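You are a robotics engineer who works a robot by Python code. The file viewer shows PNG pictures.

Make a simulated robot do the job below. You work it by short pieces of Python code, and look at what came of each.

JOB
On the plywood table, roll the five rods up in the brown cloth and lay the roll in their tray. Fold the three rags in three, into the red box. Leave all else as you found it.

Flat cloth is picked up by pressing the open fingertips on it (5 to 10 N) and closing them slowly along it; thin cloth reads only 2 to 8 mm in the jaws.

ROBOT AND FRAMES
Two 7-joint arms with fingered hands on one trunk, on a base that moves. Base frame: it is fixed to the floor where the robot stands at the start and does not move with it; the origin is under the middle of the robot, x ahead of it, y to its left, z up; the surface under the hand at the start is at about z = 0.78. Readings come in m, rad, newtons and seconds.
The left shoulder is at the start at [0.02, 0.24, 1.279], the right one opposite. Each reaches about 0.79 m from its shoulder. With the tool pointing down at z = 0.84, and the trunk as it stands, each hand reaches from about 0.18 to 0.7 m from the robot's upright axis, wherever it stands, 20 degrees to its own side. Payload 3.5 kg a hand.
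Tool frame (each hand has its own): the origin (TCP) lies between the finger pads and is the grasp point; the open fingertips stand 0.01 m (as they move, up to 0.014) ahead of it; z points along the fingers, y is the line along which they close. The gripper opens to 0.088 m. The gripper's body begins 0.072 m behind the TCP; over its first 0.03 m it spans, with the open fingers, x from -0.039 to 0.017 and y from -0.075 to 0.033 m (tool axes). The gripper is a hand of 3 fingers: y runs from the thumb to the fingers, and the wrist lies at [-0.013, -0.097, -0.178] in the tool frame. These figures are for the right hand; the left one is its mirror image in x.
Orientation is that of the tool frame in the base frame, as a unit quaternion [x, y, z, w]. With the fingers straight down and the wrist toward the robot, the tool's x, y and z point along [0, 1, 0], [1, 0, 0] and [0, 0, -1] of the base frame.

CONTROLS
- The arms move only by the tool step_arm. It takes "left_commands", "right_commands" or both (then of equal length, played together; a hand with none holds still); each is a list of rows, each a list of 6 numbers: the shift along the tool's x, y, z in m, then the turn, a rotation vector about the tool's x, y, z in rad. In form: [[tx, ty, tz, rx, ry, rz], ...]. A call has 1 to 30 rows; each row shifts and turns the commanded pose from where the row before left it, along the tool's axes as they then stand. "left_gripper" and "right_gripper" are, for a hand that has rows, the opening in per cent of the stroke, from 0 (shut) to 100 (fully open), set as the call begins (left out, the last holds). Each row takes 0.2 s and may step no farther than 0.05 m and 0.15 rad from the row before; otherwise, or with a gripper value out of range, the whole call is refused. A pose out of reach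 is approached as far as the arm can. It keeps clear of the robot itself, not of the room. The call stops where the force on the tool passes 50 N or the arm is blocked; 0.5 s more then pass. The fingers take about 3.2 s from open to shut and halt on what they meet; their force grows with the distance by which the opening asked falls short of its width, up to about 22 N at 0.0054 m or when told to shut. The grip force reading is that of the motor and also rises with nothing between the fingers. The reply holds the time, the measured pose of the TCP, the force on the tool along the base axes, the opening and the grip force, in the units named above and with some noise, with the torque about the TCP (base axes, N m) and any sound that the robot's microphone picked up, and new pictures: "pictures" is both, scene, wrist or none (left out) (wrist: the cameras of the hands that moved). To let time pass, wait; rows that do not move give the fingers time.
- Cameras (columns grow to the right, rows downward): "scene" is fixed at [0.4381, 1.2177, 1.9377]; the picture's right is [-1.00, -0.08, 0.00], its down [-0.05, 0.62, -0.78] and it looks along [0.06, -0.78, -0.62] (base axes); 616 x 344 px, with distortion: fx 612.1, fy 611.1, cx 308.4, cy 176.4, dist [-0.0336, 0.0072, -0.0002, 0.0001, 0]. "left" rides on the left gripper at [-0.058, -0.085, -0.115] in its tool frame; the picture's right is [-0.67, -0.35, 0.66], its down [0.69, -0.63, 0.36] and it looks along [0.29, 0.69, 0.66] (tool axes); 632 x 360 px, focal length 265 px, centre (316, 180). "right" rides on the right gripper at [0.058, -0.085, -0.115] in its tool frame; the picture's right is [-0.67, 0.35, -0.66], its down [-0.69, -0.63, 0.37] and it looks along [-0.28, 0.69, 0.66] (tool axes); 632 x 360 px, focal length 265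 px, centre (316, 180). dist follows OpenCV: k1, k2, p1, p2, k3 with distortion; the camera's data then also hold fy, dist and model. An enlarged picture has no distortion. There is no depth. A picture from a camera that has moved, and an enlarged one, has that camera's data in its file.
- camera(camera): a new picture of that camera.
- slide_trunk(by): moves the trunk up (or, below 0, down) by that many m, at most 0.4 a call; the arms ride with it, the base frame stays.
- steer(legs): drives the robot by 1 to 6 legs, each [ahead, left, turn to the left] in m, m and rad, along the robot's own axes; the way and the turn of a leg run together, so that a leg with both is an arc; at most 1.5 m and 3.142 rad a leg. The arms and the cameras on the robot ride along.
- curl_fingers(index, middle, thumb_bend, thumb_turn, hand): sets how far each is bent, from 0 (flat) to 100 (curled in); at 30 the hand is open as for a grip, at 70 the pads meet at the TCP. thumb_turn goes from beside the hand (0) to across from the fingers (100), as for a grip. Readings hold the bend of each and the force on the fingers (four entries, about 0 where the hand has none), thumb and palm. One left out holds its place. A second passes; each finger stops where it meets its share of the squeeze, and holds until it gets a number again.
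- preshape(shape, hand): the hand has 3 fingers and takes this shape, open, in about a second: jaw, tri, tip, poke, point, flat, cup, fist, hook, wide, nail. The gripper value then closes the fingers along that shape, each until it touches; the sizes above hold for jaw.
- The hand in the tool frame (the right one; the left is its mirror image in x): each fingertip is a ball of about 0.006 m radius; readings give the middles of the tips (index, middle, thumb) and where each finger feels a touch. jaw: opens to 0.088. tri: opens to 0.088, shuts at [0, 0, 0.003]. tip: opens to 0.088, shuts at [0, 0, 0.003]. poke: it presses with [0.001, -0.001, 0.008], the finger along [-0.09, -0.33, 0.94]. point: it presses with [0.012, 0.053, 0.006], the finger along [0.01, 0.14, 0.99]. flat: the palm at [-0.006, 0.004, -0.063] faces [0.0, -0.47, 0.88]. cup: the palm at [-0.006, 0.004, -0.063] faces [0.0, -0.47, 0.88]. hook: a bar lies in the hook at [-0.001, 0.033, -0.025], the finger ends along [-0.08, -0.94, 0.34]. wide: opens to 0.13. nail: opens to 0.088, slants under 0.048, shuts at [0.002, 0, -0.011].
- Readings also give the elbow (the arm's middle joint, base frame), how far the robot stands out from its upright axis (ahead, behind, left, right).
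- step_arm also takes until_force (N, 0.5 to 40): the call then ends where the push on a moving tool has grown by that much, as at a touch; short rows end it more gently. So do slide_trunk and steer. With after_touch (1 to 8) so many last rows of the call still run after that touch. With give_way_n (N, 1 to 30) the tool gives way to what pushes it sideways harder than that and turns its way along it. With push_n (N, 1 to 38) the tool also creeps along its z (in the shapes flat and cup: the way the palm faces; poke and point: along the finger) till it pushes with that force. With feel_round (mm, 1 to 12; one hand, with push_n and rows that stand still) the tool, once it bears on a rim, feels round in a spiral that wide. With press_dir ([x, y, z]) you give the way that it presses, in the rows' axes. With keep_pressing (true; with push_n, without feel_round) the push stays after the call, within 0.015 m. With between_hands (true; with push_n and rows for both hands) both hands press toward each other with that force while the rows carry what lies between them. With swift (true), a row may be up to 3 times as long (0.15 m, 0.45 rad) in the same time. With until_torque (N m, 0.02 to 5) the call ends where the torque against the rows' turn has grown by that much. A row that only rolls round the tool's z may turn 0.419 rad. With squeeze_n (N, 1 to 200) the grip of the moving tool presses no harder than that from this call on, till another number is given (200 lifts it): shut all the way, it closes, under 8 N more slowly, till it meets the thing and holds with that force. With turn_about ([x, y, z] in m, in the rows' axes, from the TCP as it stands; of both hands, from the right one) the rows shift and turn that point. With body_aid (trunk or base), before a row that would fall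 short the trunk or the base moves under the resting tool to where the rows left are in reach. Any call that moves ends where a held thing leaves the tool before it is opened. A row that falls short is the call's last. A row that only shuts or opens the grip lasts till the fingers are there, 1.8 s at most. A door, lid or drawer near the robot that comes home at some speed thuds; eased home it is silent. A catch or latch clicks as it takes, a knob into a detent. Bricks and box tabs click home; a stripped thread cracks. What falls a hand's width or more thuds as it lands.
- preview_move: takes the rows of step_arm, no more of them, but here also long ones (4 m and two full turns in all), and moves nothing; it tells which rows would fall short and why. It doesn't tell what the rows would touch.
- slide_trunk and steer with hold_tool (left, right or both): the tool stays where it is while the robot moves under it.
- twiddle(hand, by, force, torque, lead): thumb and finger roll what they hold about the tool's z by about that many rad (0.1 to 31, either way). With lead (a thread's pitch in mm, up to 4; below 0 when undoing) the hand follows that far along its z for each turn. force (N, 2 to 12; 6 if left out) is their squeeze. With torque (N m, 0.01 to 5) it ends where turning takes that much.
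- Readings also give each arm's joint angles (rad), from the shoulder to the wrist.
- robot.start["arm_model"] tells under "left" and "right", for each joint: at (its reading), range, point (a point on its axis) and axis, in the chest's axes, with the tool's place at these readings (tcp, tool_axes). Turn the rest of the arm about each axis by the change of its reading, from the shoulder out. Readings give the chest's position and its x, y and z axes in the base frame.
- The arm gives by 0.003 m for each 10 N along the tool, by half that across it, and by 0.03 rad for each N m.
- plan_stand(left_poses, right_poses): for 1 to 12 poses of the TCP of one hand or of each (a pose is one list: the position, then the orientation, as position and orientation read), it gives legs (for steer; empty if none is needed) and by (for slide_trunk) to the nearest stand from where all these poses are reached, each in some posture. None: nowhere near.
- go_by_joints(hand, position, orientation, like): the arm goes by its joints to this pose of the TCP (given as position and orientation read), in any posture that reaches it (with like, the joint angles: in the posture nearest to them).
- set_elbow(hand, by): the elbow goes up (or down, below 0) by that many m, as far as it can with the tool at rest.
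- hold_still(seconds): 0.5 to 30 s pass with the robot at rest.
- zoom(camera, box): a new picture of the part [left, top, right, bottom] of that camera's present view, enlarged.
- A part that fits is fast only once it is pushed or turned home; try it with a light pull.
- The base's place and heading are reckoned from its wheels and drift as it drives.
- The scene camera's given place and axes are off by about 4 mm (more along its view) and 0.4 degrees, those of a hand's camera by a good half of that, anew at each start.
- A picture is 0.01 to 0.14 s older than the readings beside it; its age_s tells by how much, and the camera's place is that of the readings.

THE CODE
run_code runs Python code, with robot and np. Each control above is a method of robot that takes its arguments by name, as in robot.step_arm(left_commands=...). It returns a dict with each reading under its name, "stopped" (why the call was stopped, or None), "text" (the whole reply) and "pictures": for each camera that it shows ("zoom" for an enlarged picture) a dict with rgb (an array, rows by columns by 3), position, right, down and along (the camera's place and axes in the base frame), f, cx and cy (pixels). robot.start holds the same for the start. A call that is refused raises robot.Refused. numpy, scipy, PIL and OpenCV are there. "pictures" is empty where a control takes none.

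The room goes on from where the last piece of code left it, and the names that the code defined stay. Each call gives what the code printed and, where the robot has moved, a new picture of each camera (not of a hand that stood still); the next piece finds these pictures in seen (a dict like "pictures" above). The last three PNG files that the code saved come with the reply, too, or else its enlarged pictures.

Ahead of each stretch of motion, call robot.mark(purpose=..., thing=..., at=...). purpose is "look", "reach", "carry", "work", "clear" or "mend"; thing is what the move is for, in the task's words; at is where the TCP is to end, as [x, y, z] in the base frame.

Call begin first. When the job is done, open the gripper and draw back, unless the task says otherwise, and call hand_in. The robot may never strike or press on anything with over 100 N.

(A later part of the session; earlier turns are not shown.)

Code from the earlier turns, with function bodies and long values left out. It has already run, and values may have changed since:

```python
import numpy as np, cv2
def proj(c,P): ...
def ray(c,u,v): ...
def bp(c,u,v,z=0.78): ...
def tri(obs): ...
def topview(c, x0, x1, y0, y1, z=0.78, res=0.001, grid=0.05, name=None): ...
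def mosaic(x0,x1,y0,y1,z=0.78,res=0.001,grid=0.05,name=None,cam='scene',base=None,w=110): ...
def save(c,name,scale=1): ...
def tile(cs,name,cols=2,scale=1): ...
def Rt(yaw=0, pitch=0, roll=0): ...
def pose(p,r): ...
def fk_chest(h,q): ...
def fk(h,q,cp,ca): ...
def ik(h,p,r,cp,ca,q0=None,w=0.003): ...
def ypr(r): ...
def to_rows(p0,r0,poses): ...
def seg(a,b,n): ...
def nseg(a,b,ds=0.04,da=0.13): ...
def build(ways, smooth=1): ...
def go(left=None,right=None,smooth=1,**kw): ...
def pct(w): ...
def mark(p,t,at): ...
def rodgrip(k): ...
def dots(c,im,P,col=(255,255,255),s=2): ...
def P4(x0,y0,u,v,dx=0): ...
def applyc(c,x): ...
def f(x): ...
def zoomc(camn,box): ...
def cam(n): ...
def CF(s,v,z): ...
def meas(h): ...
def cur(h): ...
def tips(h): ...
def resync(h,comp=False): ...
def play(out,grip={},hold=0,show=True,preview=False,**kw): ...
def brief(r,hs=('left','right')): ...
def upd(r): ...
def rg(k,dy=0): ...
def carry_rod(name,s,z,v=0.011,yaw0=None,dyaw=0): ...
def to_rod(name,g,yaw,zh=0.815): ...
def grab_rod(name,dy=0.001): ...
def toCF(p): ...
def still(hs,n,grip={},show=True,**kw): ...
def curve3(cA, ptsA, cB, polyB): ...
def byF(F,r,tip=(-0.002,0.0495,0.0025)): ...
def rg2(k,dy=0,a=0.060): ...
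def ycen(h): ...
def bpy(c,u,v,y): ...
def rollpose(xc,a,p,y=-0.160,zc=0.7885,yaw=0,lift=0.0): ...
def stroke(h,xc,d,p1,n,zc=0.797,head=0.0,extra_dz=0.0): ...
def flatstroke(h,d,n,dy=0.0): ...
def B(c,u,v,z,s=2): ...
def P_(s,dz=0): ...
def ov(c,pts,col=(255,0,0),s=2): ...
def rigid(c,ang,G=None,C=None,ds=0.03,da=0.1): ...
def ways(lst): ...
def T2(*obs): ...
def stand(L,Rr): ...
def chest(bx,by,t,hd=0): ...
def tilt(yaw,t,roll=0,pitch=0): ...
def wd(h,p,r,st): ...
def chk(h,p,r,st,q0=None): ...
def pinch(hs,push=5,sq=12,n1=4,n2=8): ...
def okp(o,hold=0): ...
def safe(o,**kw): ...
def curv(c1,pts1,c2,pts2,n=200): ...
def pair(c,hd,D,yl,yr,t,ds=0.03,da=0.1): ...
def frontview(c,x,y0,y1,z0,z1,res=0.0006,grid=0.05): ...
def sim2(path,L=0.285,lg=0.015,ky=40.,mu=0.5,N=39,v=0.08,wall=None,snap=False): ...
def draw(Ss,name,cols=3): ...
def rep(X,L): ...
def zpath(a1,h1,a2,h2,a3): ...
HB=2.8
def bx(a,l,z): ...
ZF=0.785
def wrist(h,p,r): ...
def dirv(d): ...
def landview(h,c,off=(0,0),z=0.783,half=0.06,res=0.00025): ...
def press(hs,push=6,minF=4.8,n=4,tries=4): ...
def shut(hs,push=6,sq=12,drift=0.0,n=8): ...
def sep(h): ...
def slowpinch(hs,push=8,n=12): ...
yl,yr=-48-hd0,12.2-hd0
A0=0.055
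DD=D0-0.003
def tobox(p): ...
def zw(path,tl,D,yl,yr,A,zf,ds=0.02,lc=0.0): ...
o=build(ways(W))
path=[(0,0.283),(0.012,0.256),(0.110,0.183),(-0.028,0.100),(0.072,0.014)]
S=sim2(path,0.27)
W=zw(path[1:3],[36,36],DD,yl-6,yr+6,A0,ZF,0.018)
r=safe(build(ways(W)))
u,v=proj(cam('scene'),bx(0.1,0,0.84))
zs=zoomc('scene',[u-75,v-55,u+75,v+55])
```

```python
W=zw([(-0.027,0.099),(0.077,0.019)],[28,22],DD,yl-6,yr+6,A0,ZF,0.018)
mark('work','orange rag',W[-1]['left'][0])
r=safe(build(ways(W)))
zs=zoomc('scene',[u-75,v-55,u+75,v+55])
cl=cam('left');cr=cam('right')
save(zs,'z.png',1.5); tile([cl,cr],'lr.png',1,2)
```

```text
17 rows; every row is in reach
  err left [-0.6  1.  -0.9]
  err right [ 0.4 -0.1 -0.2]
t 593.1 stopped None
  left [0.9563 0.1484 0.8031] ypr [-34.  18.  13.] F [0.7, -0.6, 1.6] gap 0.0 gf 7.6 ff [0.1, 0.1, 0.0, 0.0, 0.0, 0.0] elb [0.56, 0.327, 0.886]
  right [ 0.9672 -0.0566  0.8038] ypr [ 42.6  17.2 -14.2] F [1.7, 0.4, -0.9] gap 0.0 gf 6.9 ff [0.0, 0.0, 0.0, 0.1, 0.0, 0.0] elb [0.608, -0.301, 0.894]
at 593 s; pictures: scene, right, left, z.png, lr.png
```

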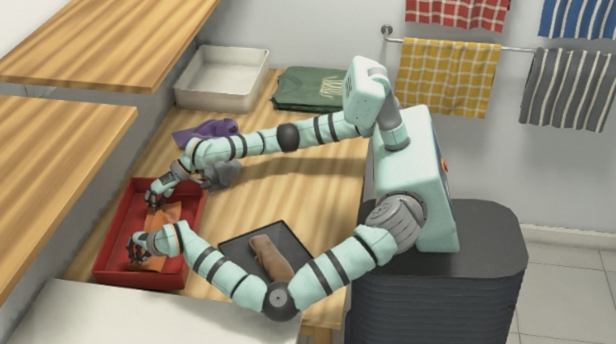

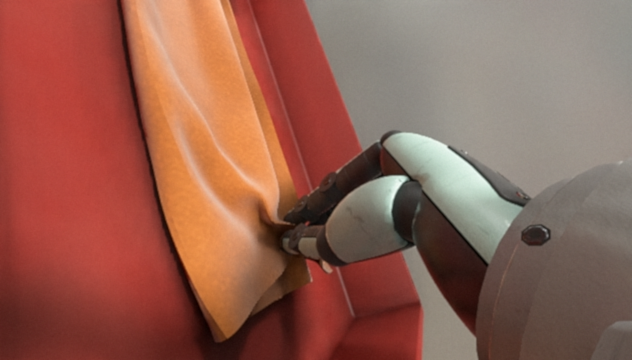

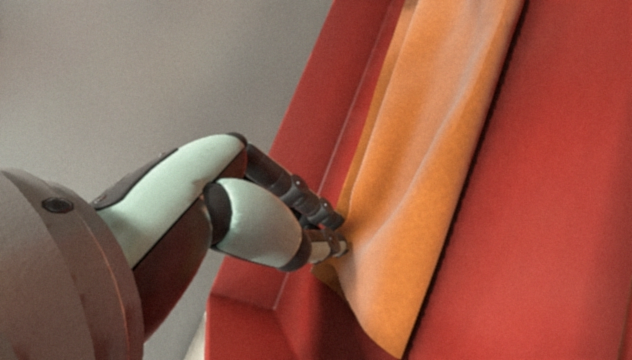

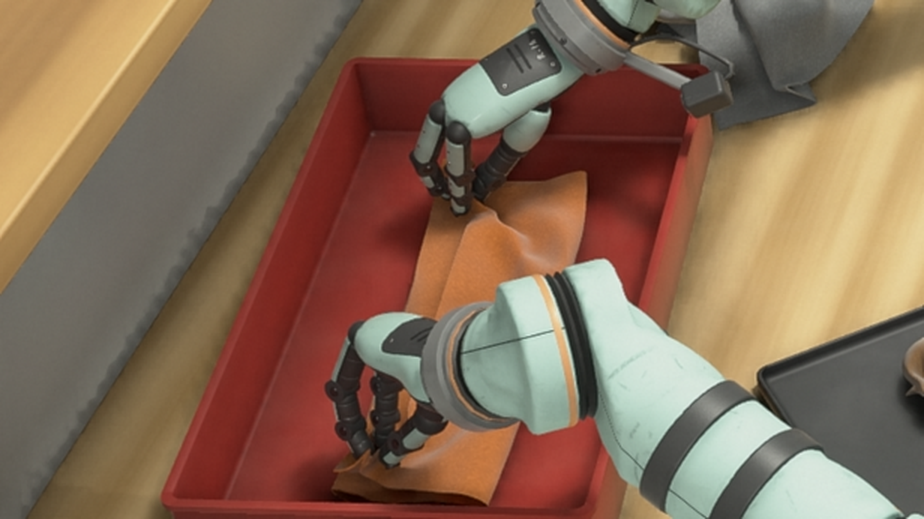

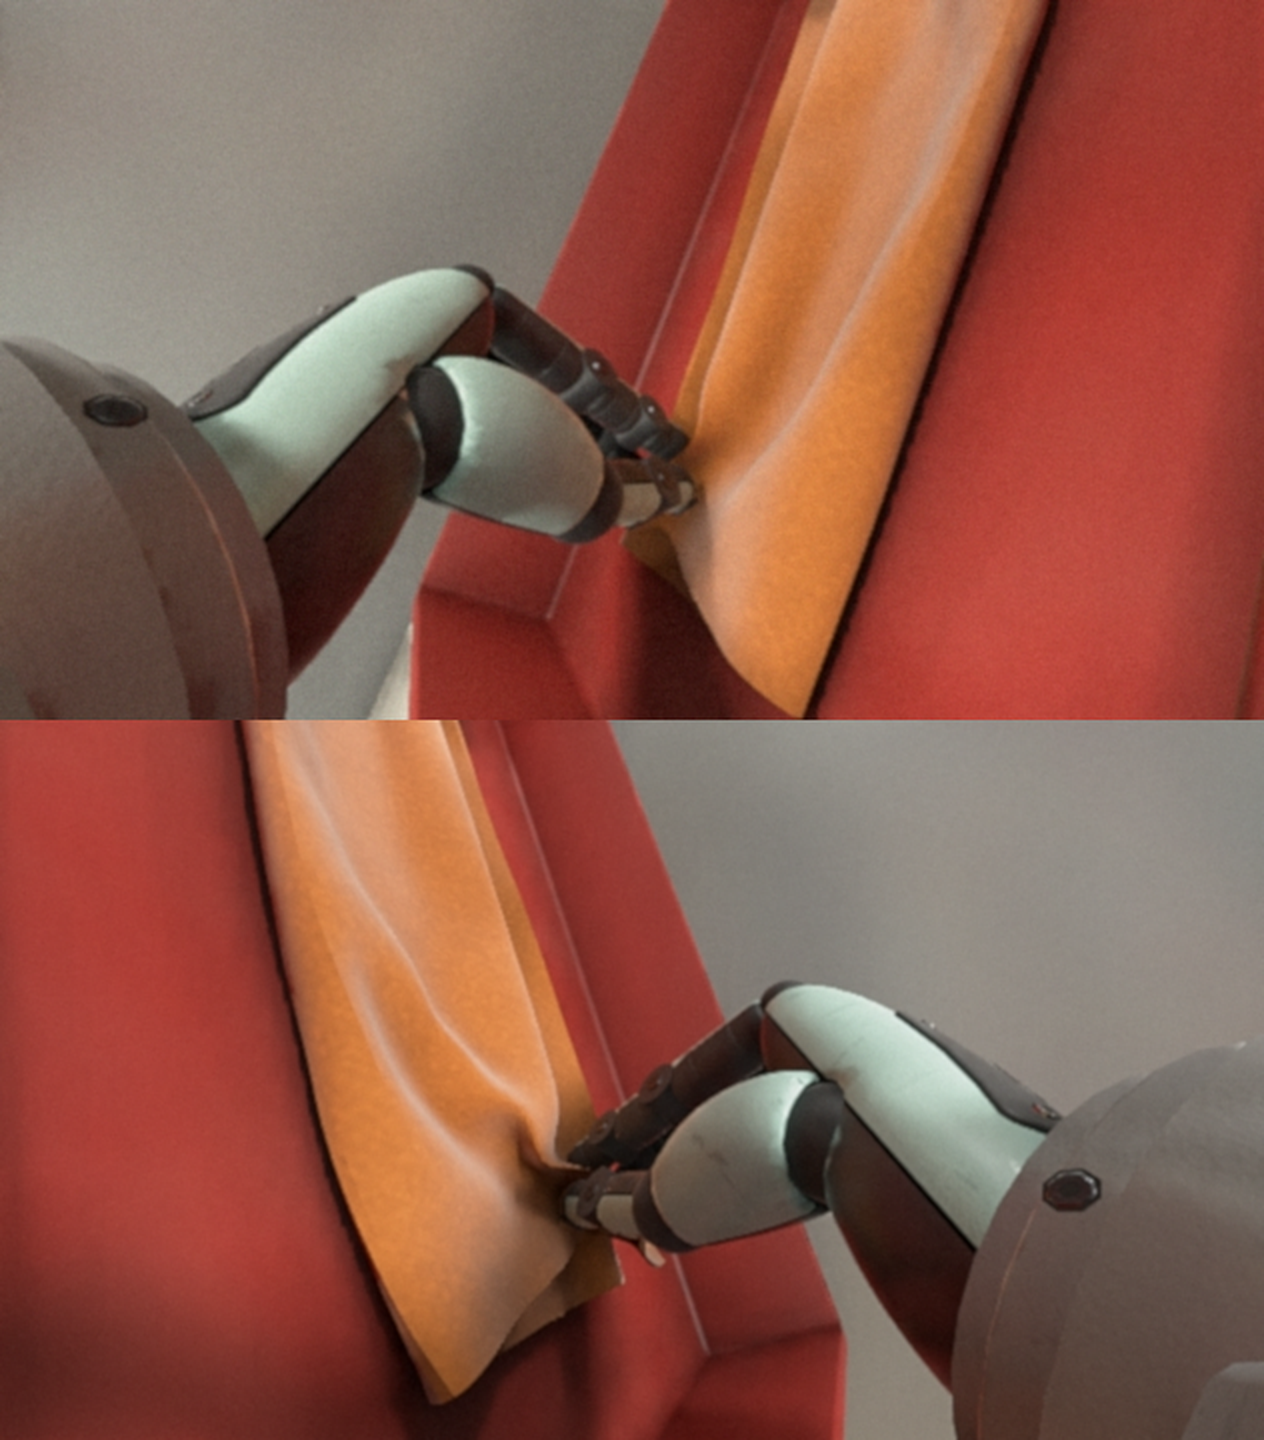

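```python
a=topview(cl,0.84,1.04,-0.13,0.21,0.795,0.0005,0.02); b=topview(cr,0.84,1.04,-0.13,0.21,0.795,0.0005,0.02)
tile([a,b],'t.png',1)
u2,v2=proj(cam('scene'),bx(0.12,-0.06,0.8)); u3,v3=proj(cam('scene'),bx(0.11,0.12,0.8))
tile([zoomc('scene',[u2-30,v2-17,u2+30,v2+17]),zoomc('scene',[u3-30,v3-17,u3+30,v3+17]),zoomc('left',[330,0,500,100]),zoomc('right',[150,0,320,100])],'z.png',2)
```

```text
at 593 s; pictures: t.png, z.png
```

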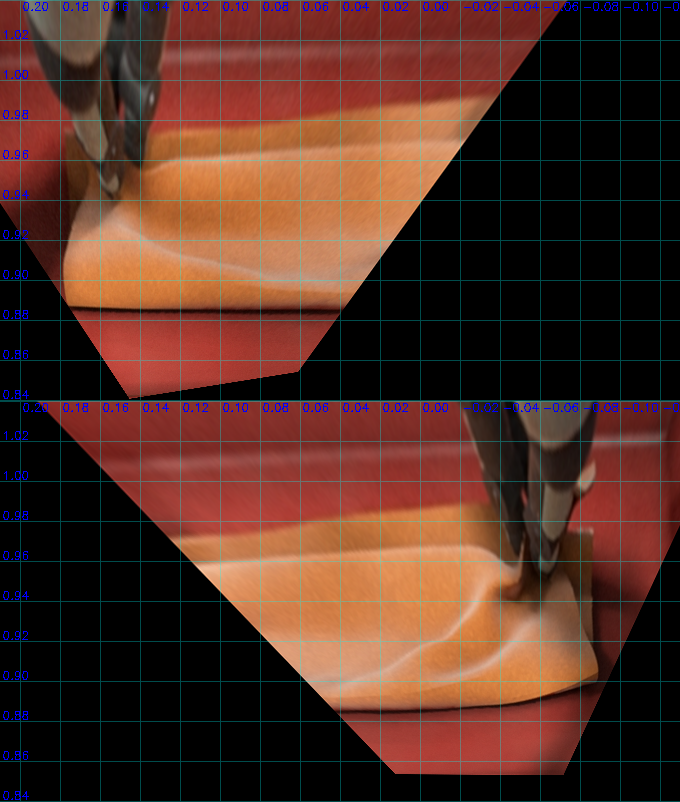

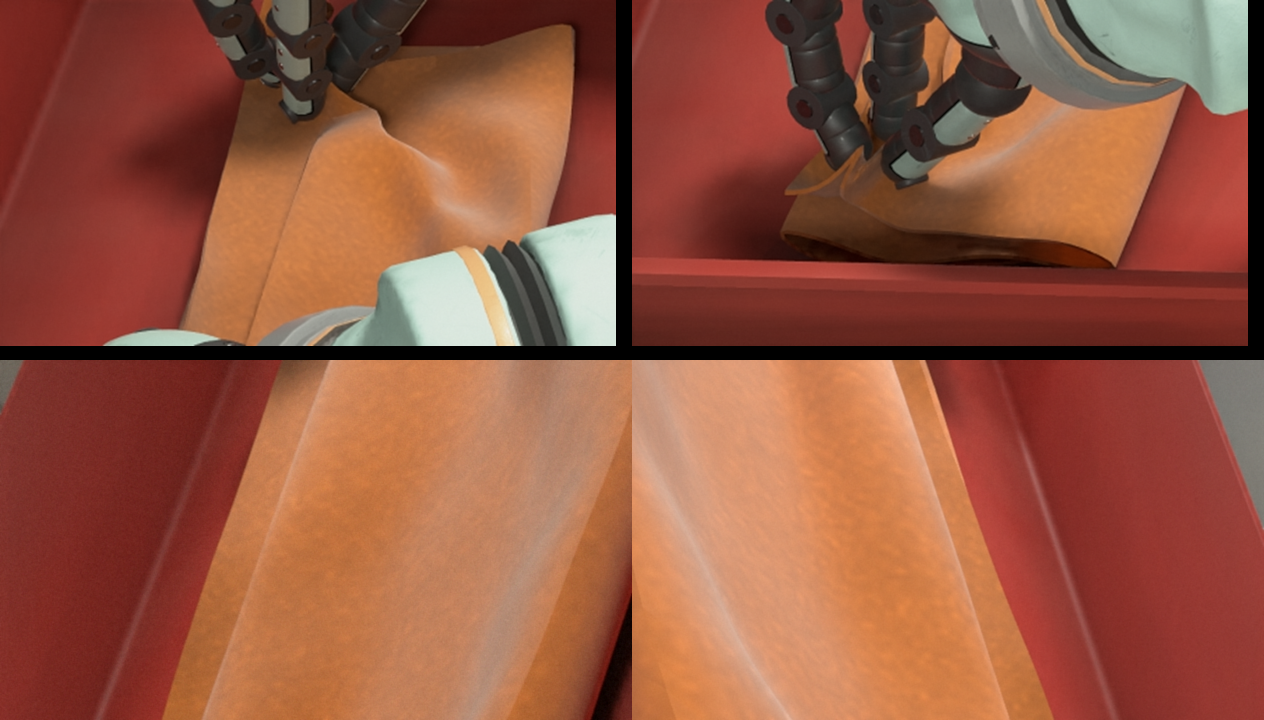

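```python
mark('clear','orange rag',cur('left')[0])
still(['left','right'],1,grip={'left':pct(0.03),'right':pct(0.03)})
(p0,r0),(p1,r1)=cur('left'),cur('right')
o=build({'left':[(p0+[-0.006,0,0.035],r0,0.018),(p0+[-0.06,0.0,0.12],tilt(-40,18)),(np.array([0.80,0.10,0.95]),tilt(-50,12))],
         'right':[(p1+[-0.006,0,0.035],r1,0.018),(p1+[-0.06,-0.05,0.11],tilt(45,18)),(np.array([0.775,-0.26,0.89]),tilt(50,8))]})
mark('reach','grey rag',[0.775,-0.26,0.89])
r=safe(o)
cl=cam('left');cr=cam('right');cs=cam('scene')
zs=zoomc('scene',[u-75,v-55,u+75,v+55])
save(zs,'z.png',1.5); tile([cl,cr],'lr.png',1,2)
```

```text
t 594.3 stopped None
  left [0.9571 0.1479 0.8029] ypr [-34.   17.9  13.1] F [1.22, -0.83, 1.42] gap 0.0283 gf 0.0 ff [0.0, 0.0, 0.0, 0.1, 0.0, 0.0] elb [0.561, 0.327, 0.886]
  right [ 0.9675 -0.0569  0.8035] ypr [ 42.5  17.2 -14.2] F [1.82, 0.19, -0.32] gap 0.0306 gf 0.1 ff [0.0, 0.0, 0.1, 0.1, 0.0, 0.0] elb [0.608, -0.301, 0.894]
11 rows; every row is in reach
  err left [ 0.1  0.4 -0.1]
  err right [-0.2 -0.2 -0.5]
t 597.6 stopped None
  left [0.8001 0.1004 0.9499] ypr [-50.7   7.6   9.5] F [-1.8, 0.1, -0.7] gap 0.0291 gf 0.1 ff [0.0, 0.0, 0.0, 0.0, 0.0, 0.1] elb [0.545, 0.377, 0.98]
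  right [ 0.7748 -0.2602  0.8895] ypr [50.2  5.3 -6. ] F [1.2, -0.8, 0.4] gap 0.0297 gf 0.0 ff [0.0, 0.1, 0.0, 0.1, 0.0, 0.0] elb [0.51, -0.521, 0.929]
at 598 s; pictures: scene, right, left, z.png, lr.png
```

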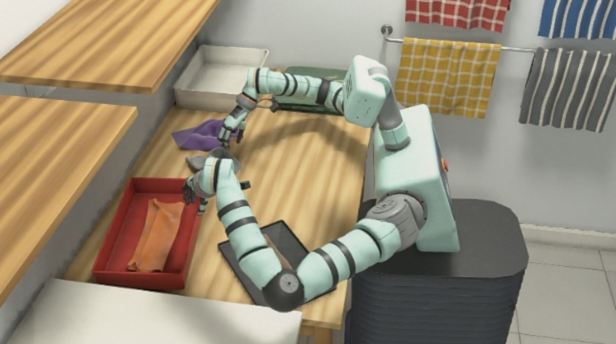

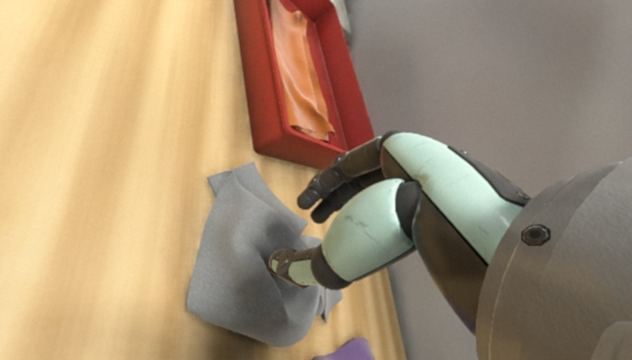

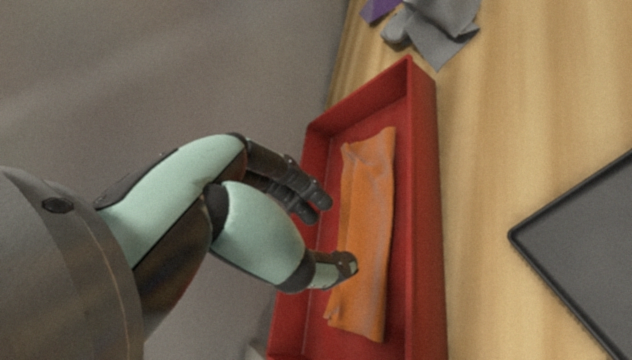

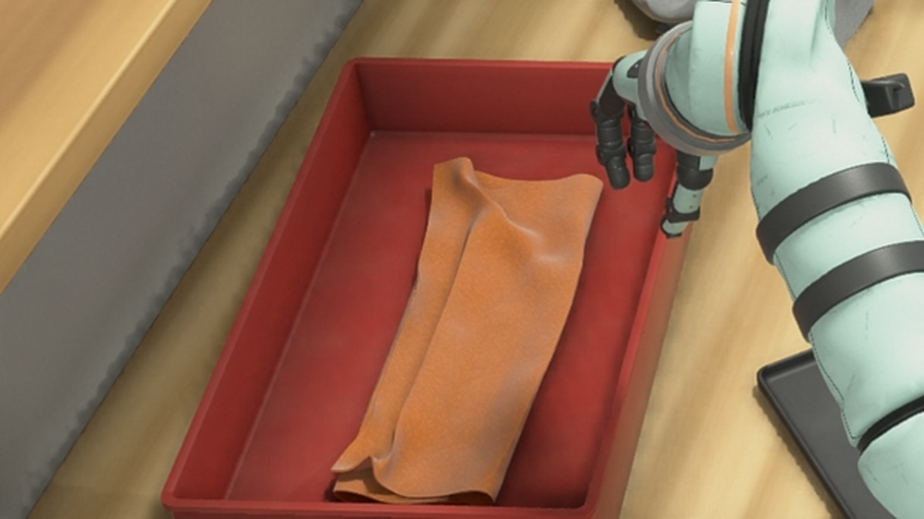

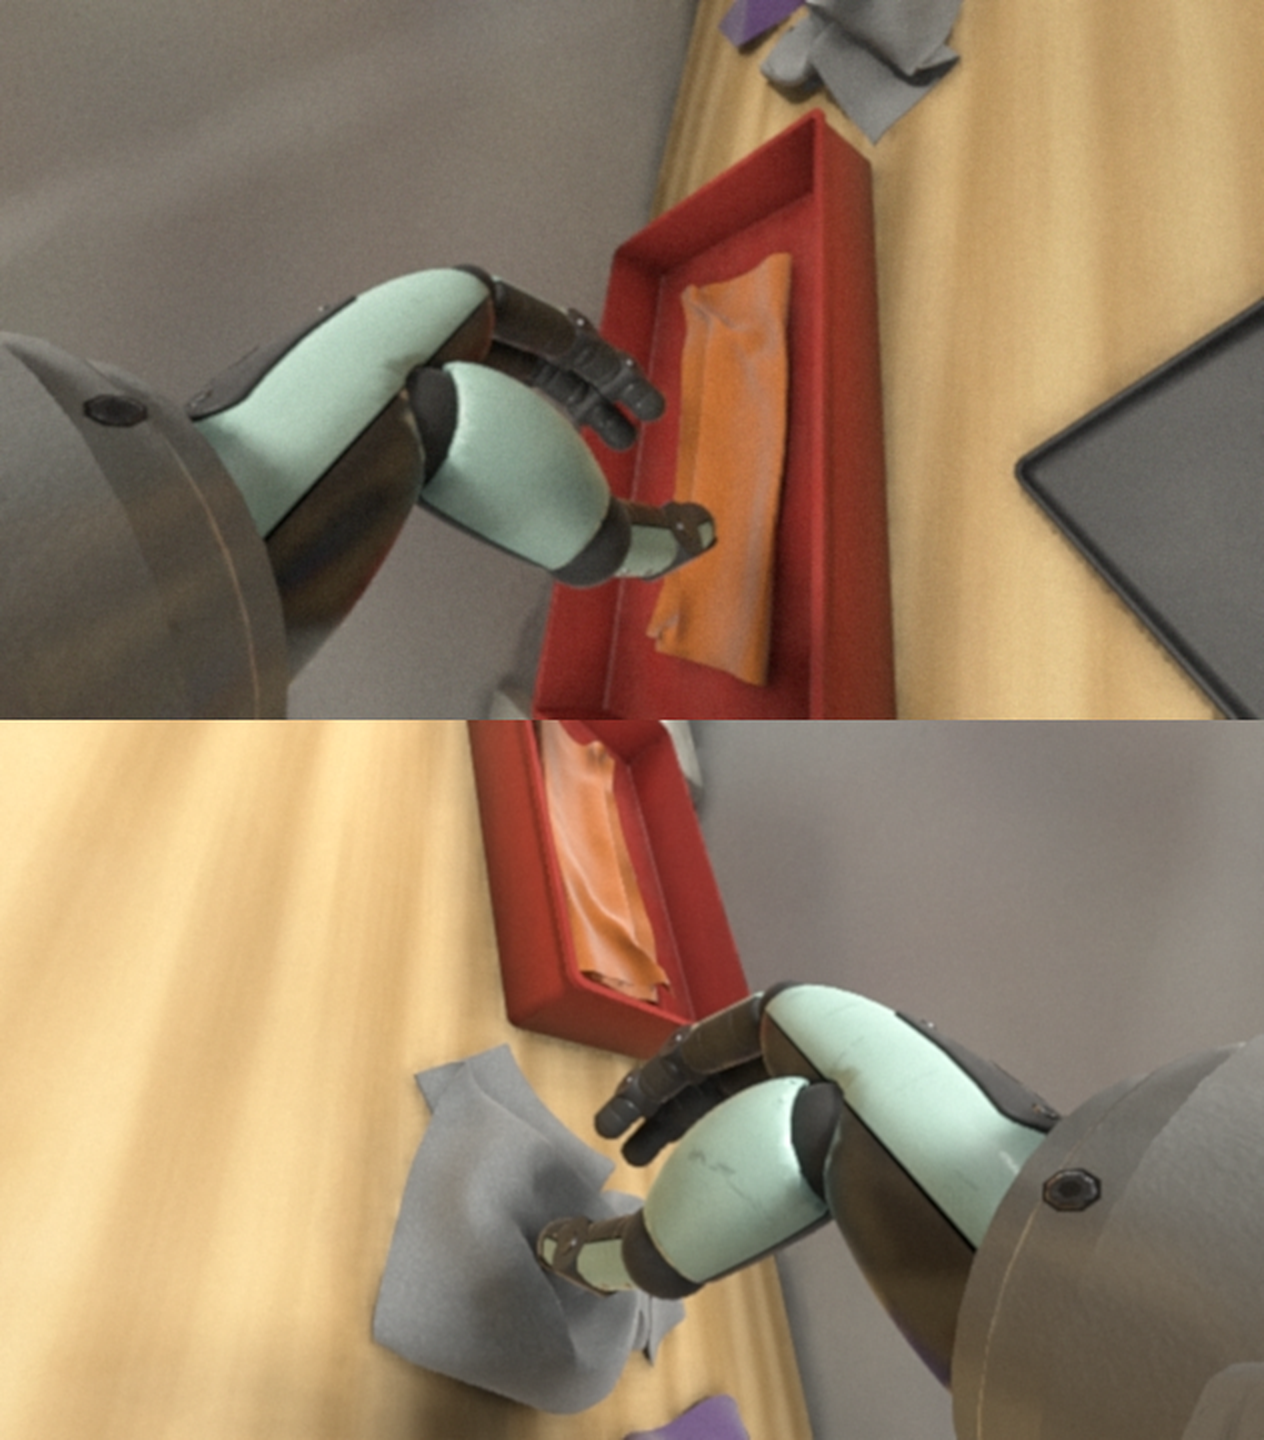

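```python
g1=zoomc('right',[150,155,370,360]); g2=zoomc('left',[350,0,500,85]); g3=zoomc('right',[170,270,300,355]); g4=zoomc('right',[190,155,290,215])
tile([g1,g2,g3,g4],'z.png',2)
a=topview(cr,0.70,0.98,-0.42,-0.10,0.785,0.0004,0.02,'t.png')
```

```text
at 598 s; pictures: z.png, t.png
```

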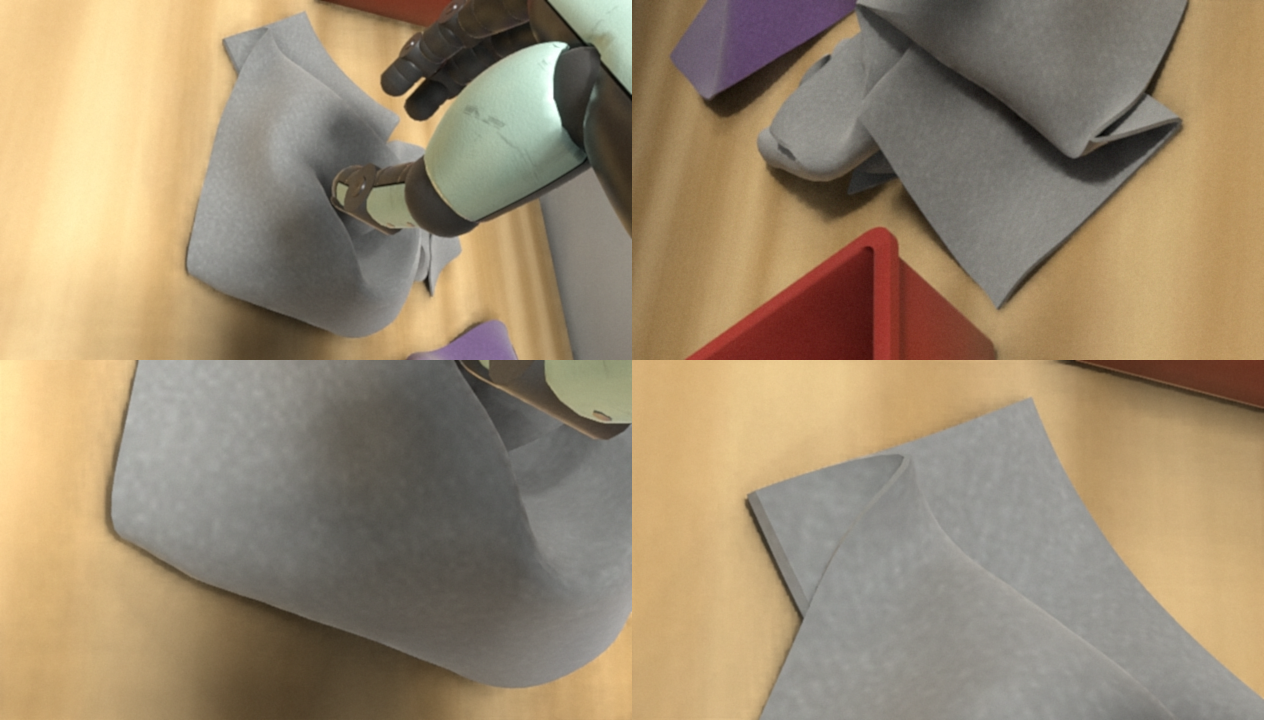

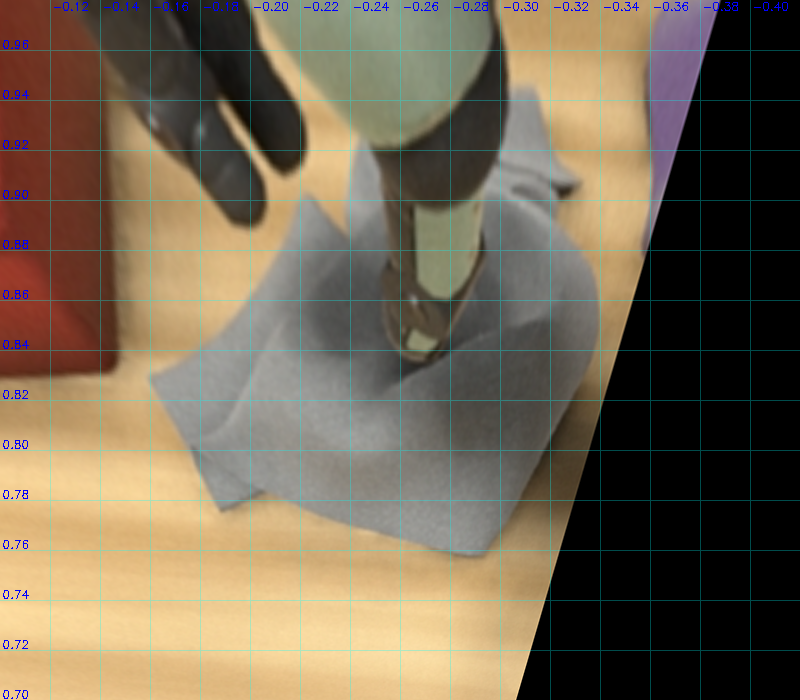

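```python
us,vs=proj(cs,np.array([0.85,-0.28,0.79]))
tile([zoomc('right',[170,285,230,335]),zoomc('right',[270,275,370,355]),zoomc('left',[420,0,490,50]),zoomc('left',[370,0,440,55]),zoomc('scene',[us-45,vs-25,us+45,vs+25]),zoomc('left',[340,0,430,40])],'z.png',2)
```

```text
at 598 s; pictures: z.png
```

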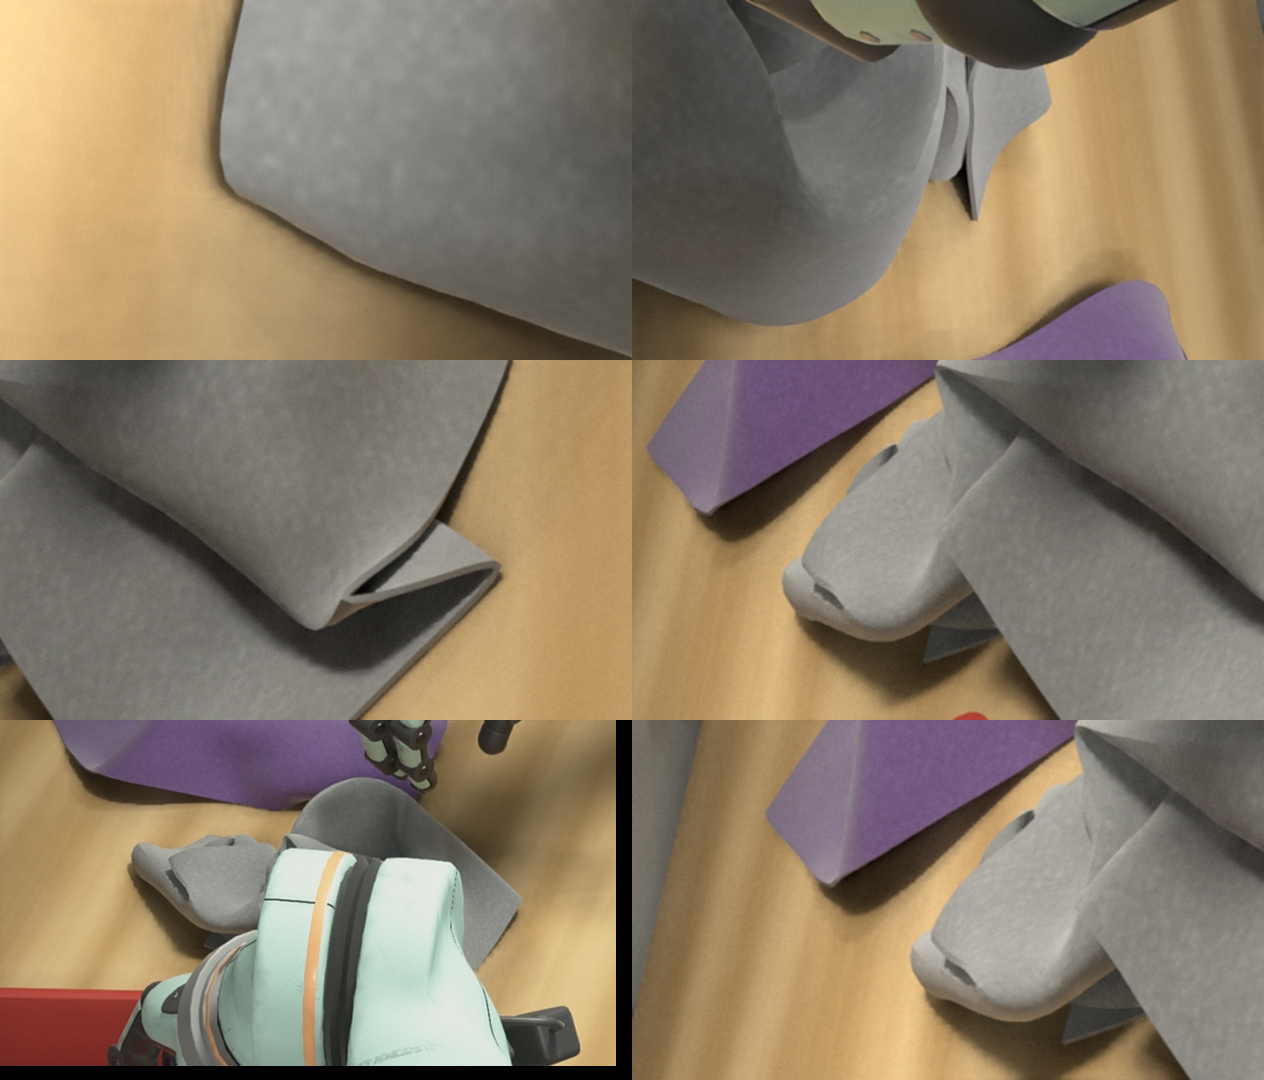

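```python
rR=Rt(74,1); pR=np.array([0.7765,-0.265,0.7935])
mark('reach','grey rag',pR)
r=safe(build({'right':[(pR+[-0.002,0,0.035],rR,0.022),(pR,rR,0.01)]}),grip={'right':pct(0.03)})
r=slowpinch('right')
cr=cam('right')
tile([zoomc('right',[212,160,392,310]),zoomc('left',[380,0,530,85])],'z.png',2)
```

```text
8 rows; every row is in reach
  err right [ 0.4  0.2 -0.2]
t 600.1 stopped None
  right [ 0.7769 -0.2648  0.7933] ypr [74.1  1.2  0. ] F [0.5, -1.0, 0.2] gap 0.0297 gf 0.0 ff [0.0, 0.0, 0.0, 0.0, 0.0, 0.0] elb [0.519, -0.495, 0.879]
  press 0 [0.7918] [7.37] [[0.0, 0.0, 0.1, 0.0, 0.0, 0.1]]
t 605.7 stopped None
  right [ 0.776  -0.2644  0.7922] ypr [74.   1.2 -0.1] F [0.63, -1.36, 7.64] gap 0.0 gf 6.4 ff [0.0, 0.0, 0.0, 0.0, 0.0, 0.0] elb [0.518, -0.4949, 0.878]
  sep [0.0077]
at 606 s; pictures: scene, right, z.png
```

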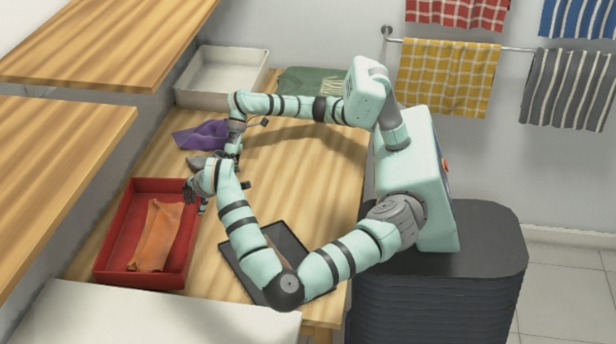

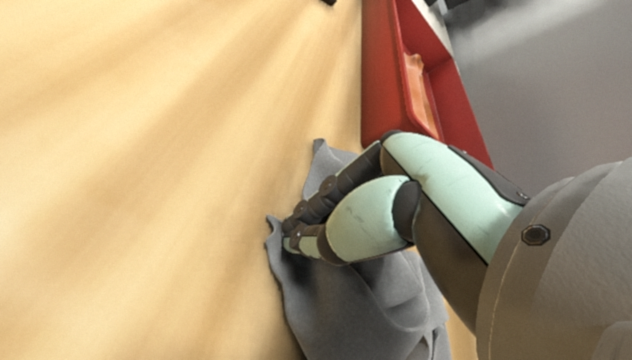

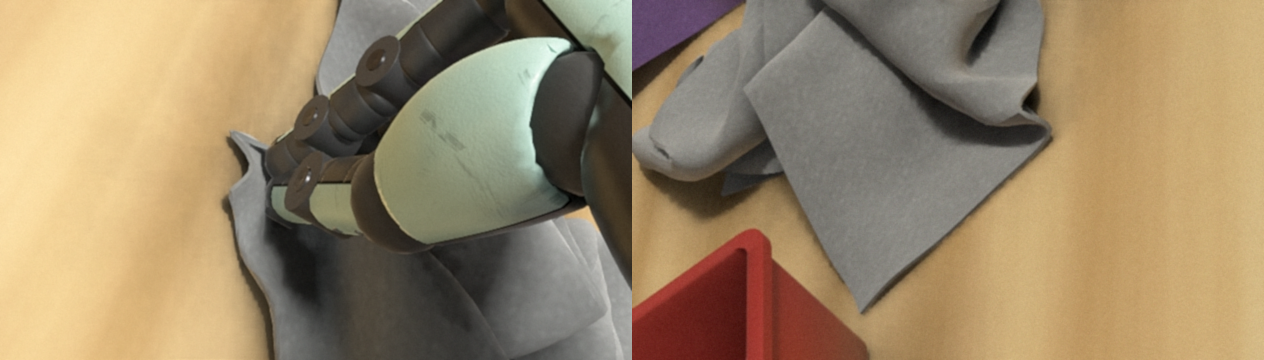

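```python
p=meas('right')[0]
mark('work','grey rag',p+[-0.095,-0.085,0.03])
r=safe(build({'right':[(p+[-0.004,-0.004,0.016],rR,0.008),(p+[-0.095,-0.085,0.03],Rt(66,1),0.022)]}))
print(sep('right'))
cr=cam('right');cl=cam('left')
tile([cl,cr],'lr.png',1,2)
```

```text
9 rows; every row is in reach
  err right [ 0.4 -0.1 -0.4]
t 608.0 stopped None
  right [ 0.6814 -0.3495  0.8218] ypr [65.9  0.8  0.1] F [1.2, -0.3, -0.3] gap 0.0 gf 6.6 ff [0.1, 0.1, 0.1, 0.0, 0.0, 0.0] elb [0.407, -0.577, 0.916]
0.0075
at 608 s; pictures: scene, right, lr.png
```

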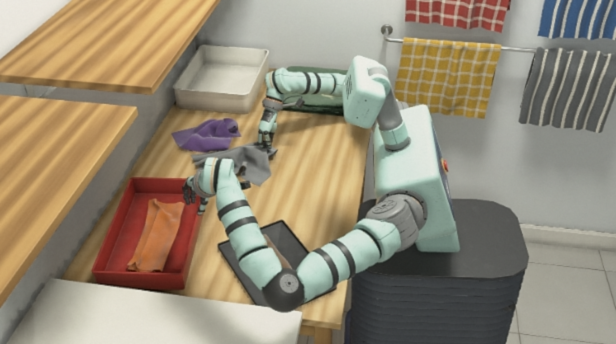

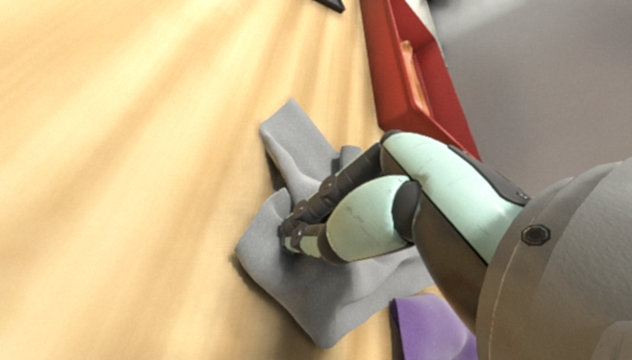

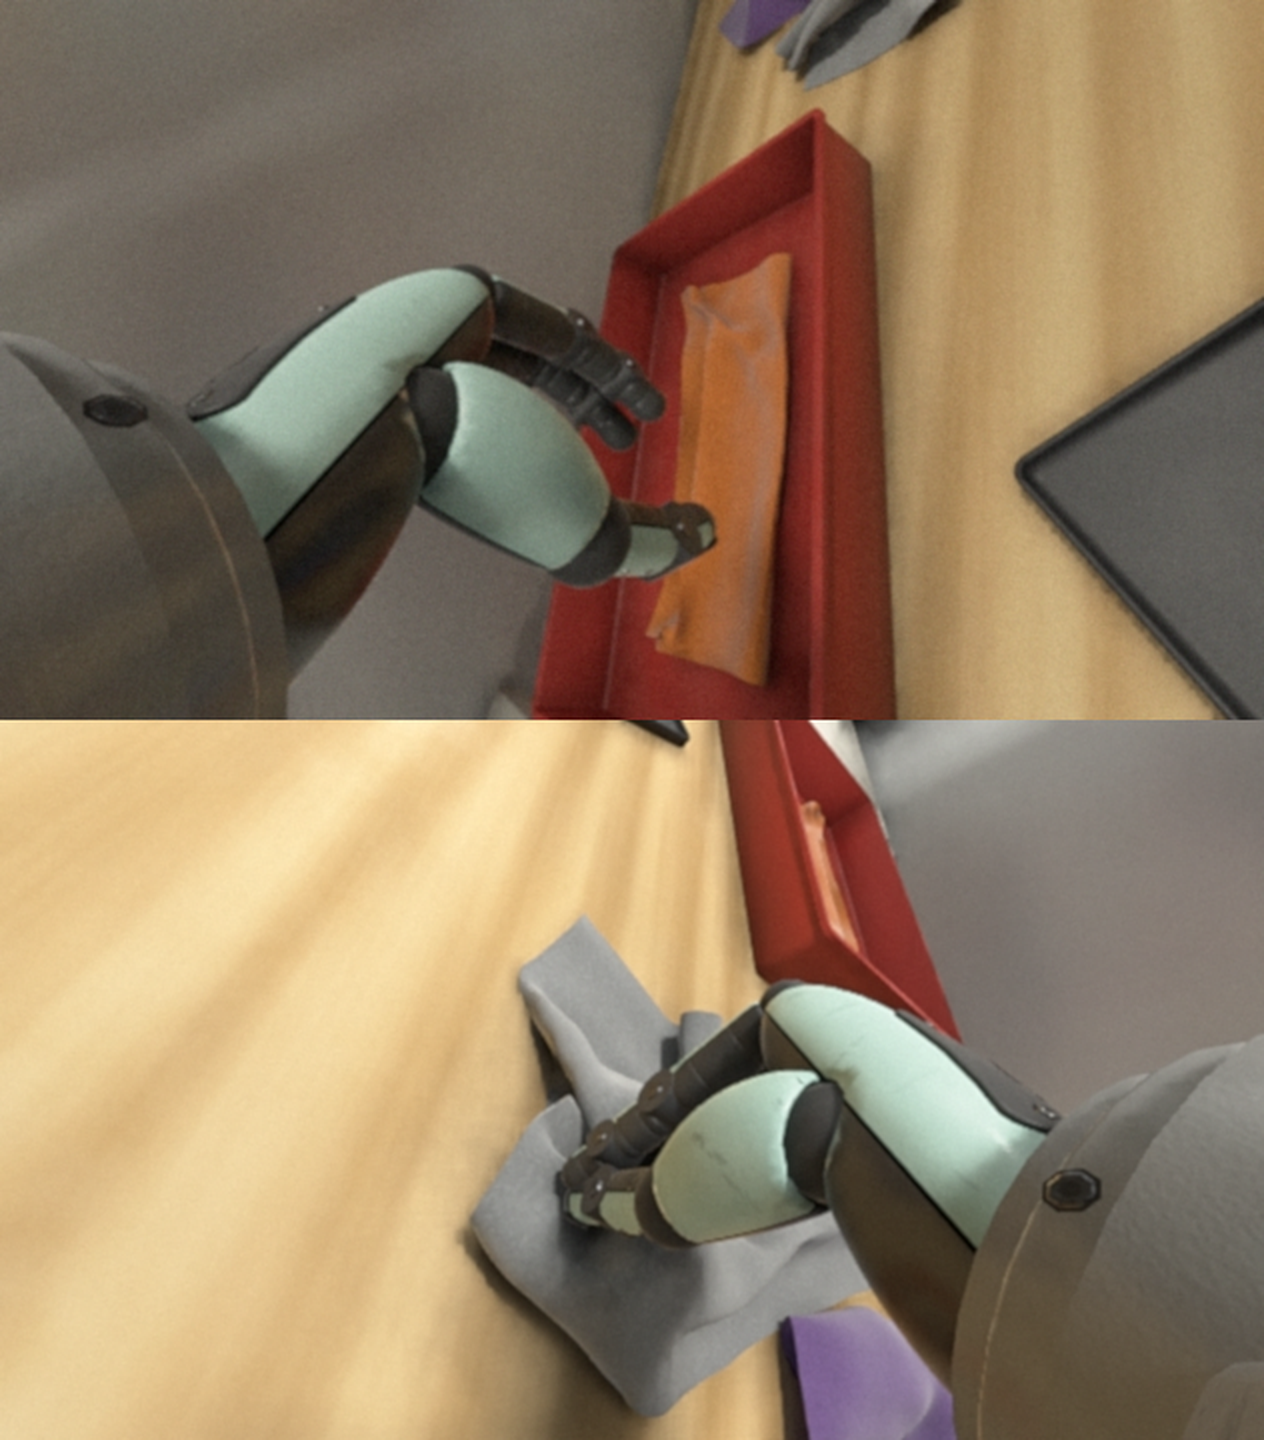

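```python
cs=cam('scene'); us,vs=proj(cs,np.array([0.74,-0.27,0.79]))
zs=zoomc('scene',[us-55,vs-35,us+45,vs+35]); zr=zoomc('right',[220,85,400,215])
tile([zs,zr],'z.png',2)
a=topview(cr,0.62,0.90,-0.44,-0.12,0.783,0.0004,0.02,'t.png')
```

```text
at 611 s; pictures: z.png, t.png
```

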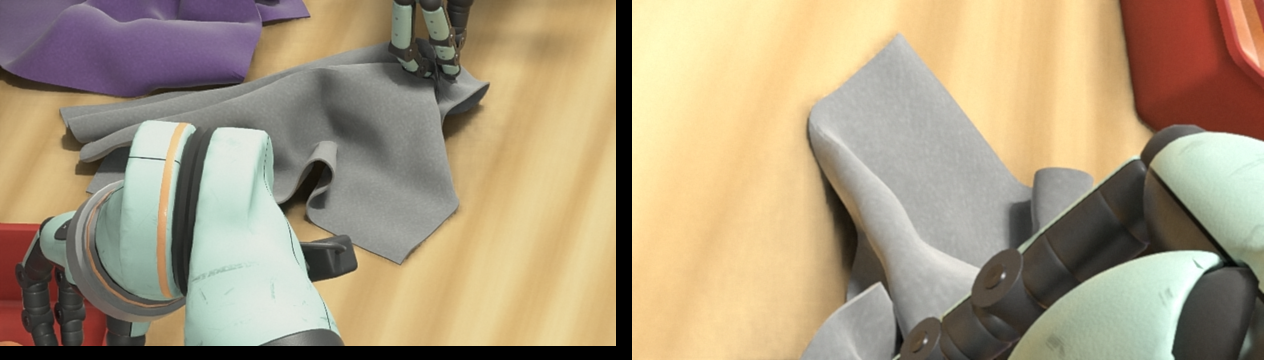

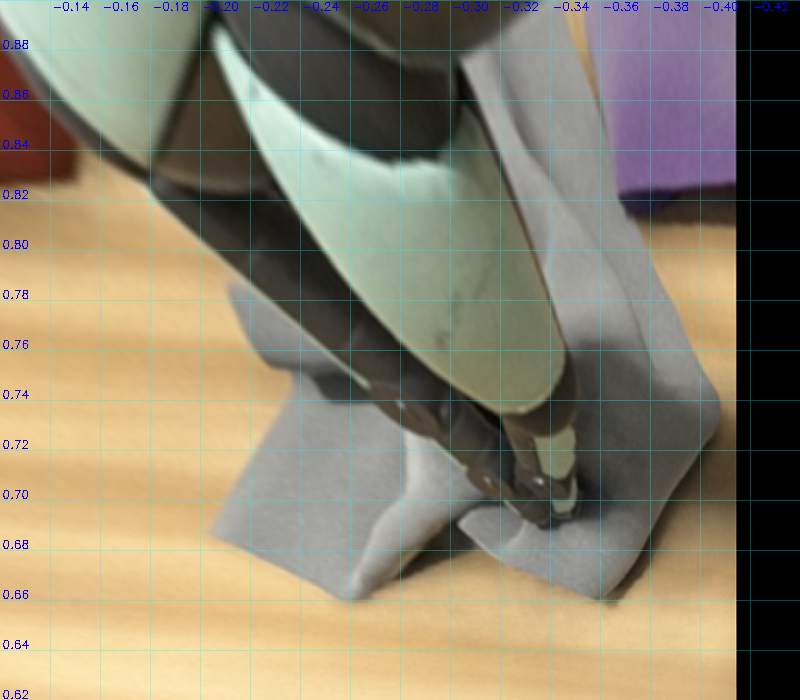

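```python
G2=tri([(zs,402,262),(zr,267,32)]); print(G2)
G2=np.array([0.686,-0.203])
rL=Rt(-20,1); pL=np.r_[G2+0.029*dirv(-27)+0.020*dirv(-117),0.7912]
mark('reach','grey rag',pL)
o=build({'left':[(np.array([0.73,-0.14,0.885]),Rt(-28,3)),(pL+[0,0,0.03],rL,0.03),(pL,rL,0.01)]})
r=safe(o,grip={'left':pct(0.03)})
if not r['stopped']:
    r=press(['left'],push=8,minF=6.2)
cl=cam('left')
tile([zoomc('left',[240,160,420,310]),landview('left',cl)],'z.png',2)
```

```text
(array([ 0.6877, -0.1996,  0.7803]), [np.float64(0.0007), np.float64(0.0007)])
14 rows; every row is in reach
  err left [-1.   0.3 -0.5]
t 614.9 stopped None
  left [ 0.7018 -0.2337  0.7907] ypr [-20.    0.8   0.4] F [1.0, -1.0, 3.7] gap 0.0293 gf 0.1 ff [0.0, 0.1, 0.0, 0.0, 0.0, 0.0] elb [0.61, 0.1, 0.954]
  press 0 [0.7908] [7.23] [[0.0, 0.0, 0.0, 0.0, 0.0, 0.1]]
at 616 s; pictures: scene, left, z.png
```

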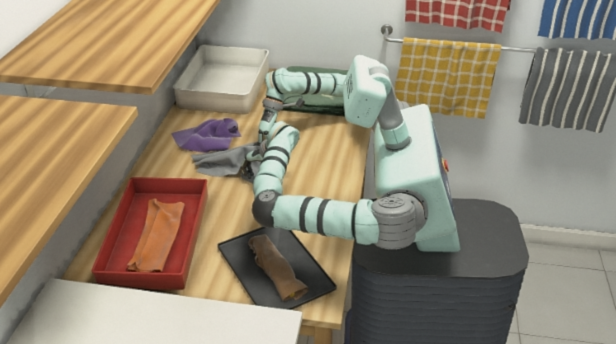

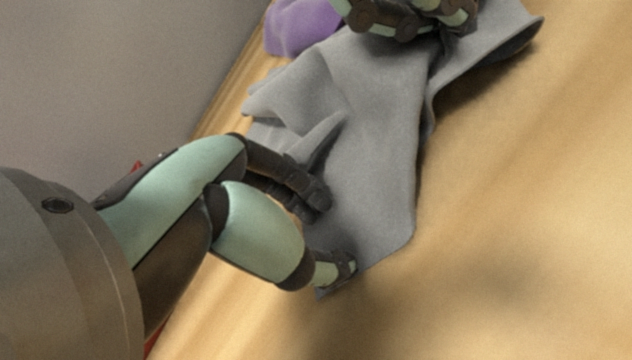

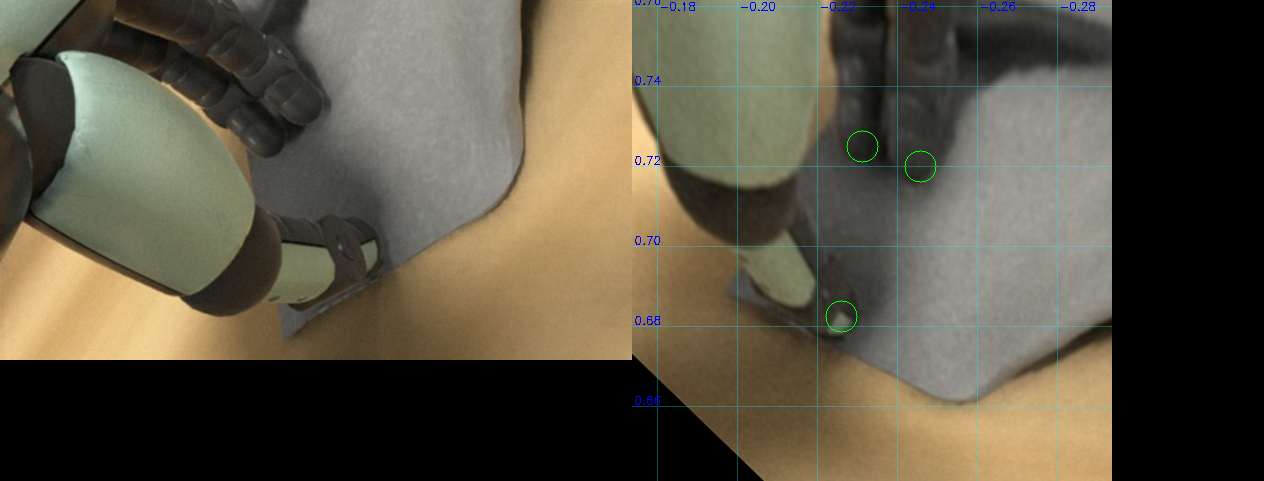

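```python
r=still('left',12,grip={'left':0},push_n=8,squeeze_n=7); print(sep('left'))
if sep('left')>0.007:
    pl,pr=meas('left')[0],meas('right')[0]
    o=build({'left':[(pl+[0,0.001,0.016],Rt(-20,1),0.008),(np.array([0.705,-0.215,0.86]),Rt(-30,1),0.02),(np.array([0.70,-0.185,0.96]),tilt(-35,8),0.03)],
             'right':[(pr+[0,0,0.003],Rt(66,1),0.008),(np.array([0.685,-0.34,0.86]),Rt(66,1),0.02),(np.array([0.69,-0.32,0.96]),tilt(66,8),0.03)]})
    mark('work','grey rag',[0.70,-0.185,0.96])
    r=safe(o); print(sep('left'),sep('right'))
cr=cam('right');cl=cam('left')
tile([cl,cr],'lr.png',1,2)
```

```text
t 622.5 stopped None
  left [ 0.7017 -0.2335  0.7918] ypr [-20.    1.    0.4] F [0.35, -2.65, 8.3] gap 0.0 gf 7.5 ff [0.0, 0.1, 0.0, 0.1, 0.1, 0.0] elb [0.61, 0.1, 0.954]
0.0092
10 rows; every row is in reach
  err left [ 1.9  1.1 -0.6]
  err right [ 0.7 -0.3 -0.6]
t 625.7 stopped None
  left [ 0.7019 -0.1839  0.9594] ypr [-35.5   6.3   4.5] F [0.1, 1.4, 0.1] gap 0.0 gf 7.3 ff [0.0, 0.0, 0.0, 0.0, 0.1, 0.1] elb [0.619, 0.158, 1.044]
  right [ 0.6907 -0.3203  0.9594] ypr [66.1  3.1 -7.1] F [0.6, 0.3, -0.4] gap 0.0 gf 7.3 ff [0.0, 0.1, 0.0, 0.0, 0.0, 0.0] elb [0.443, -0.57, 0.99]
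0.0081 0.006
at 626 s; pictures: scene, right, left, lr.png
```

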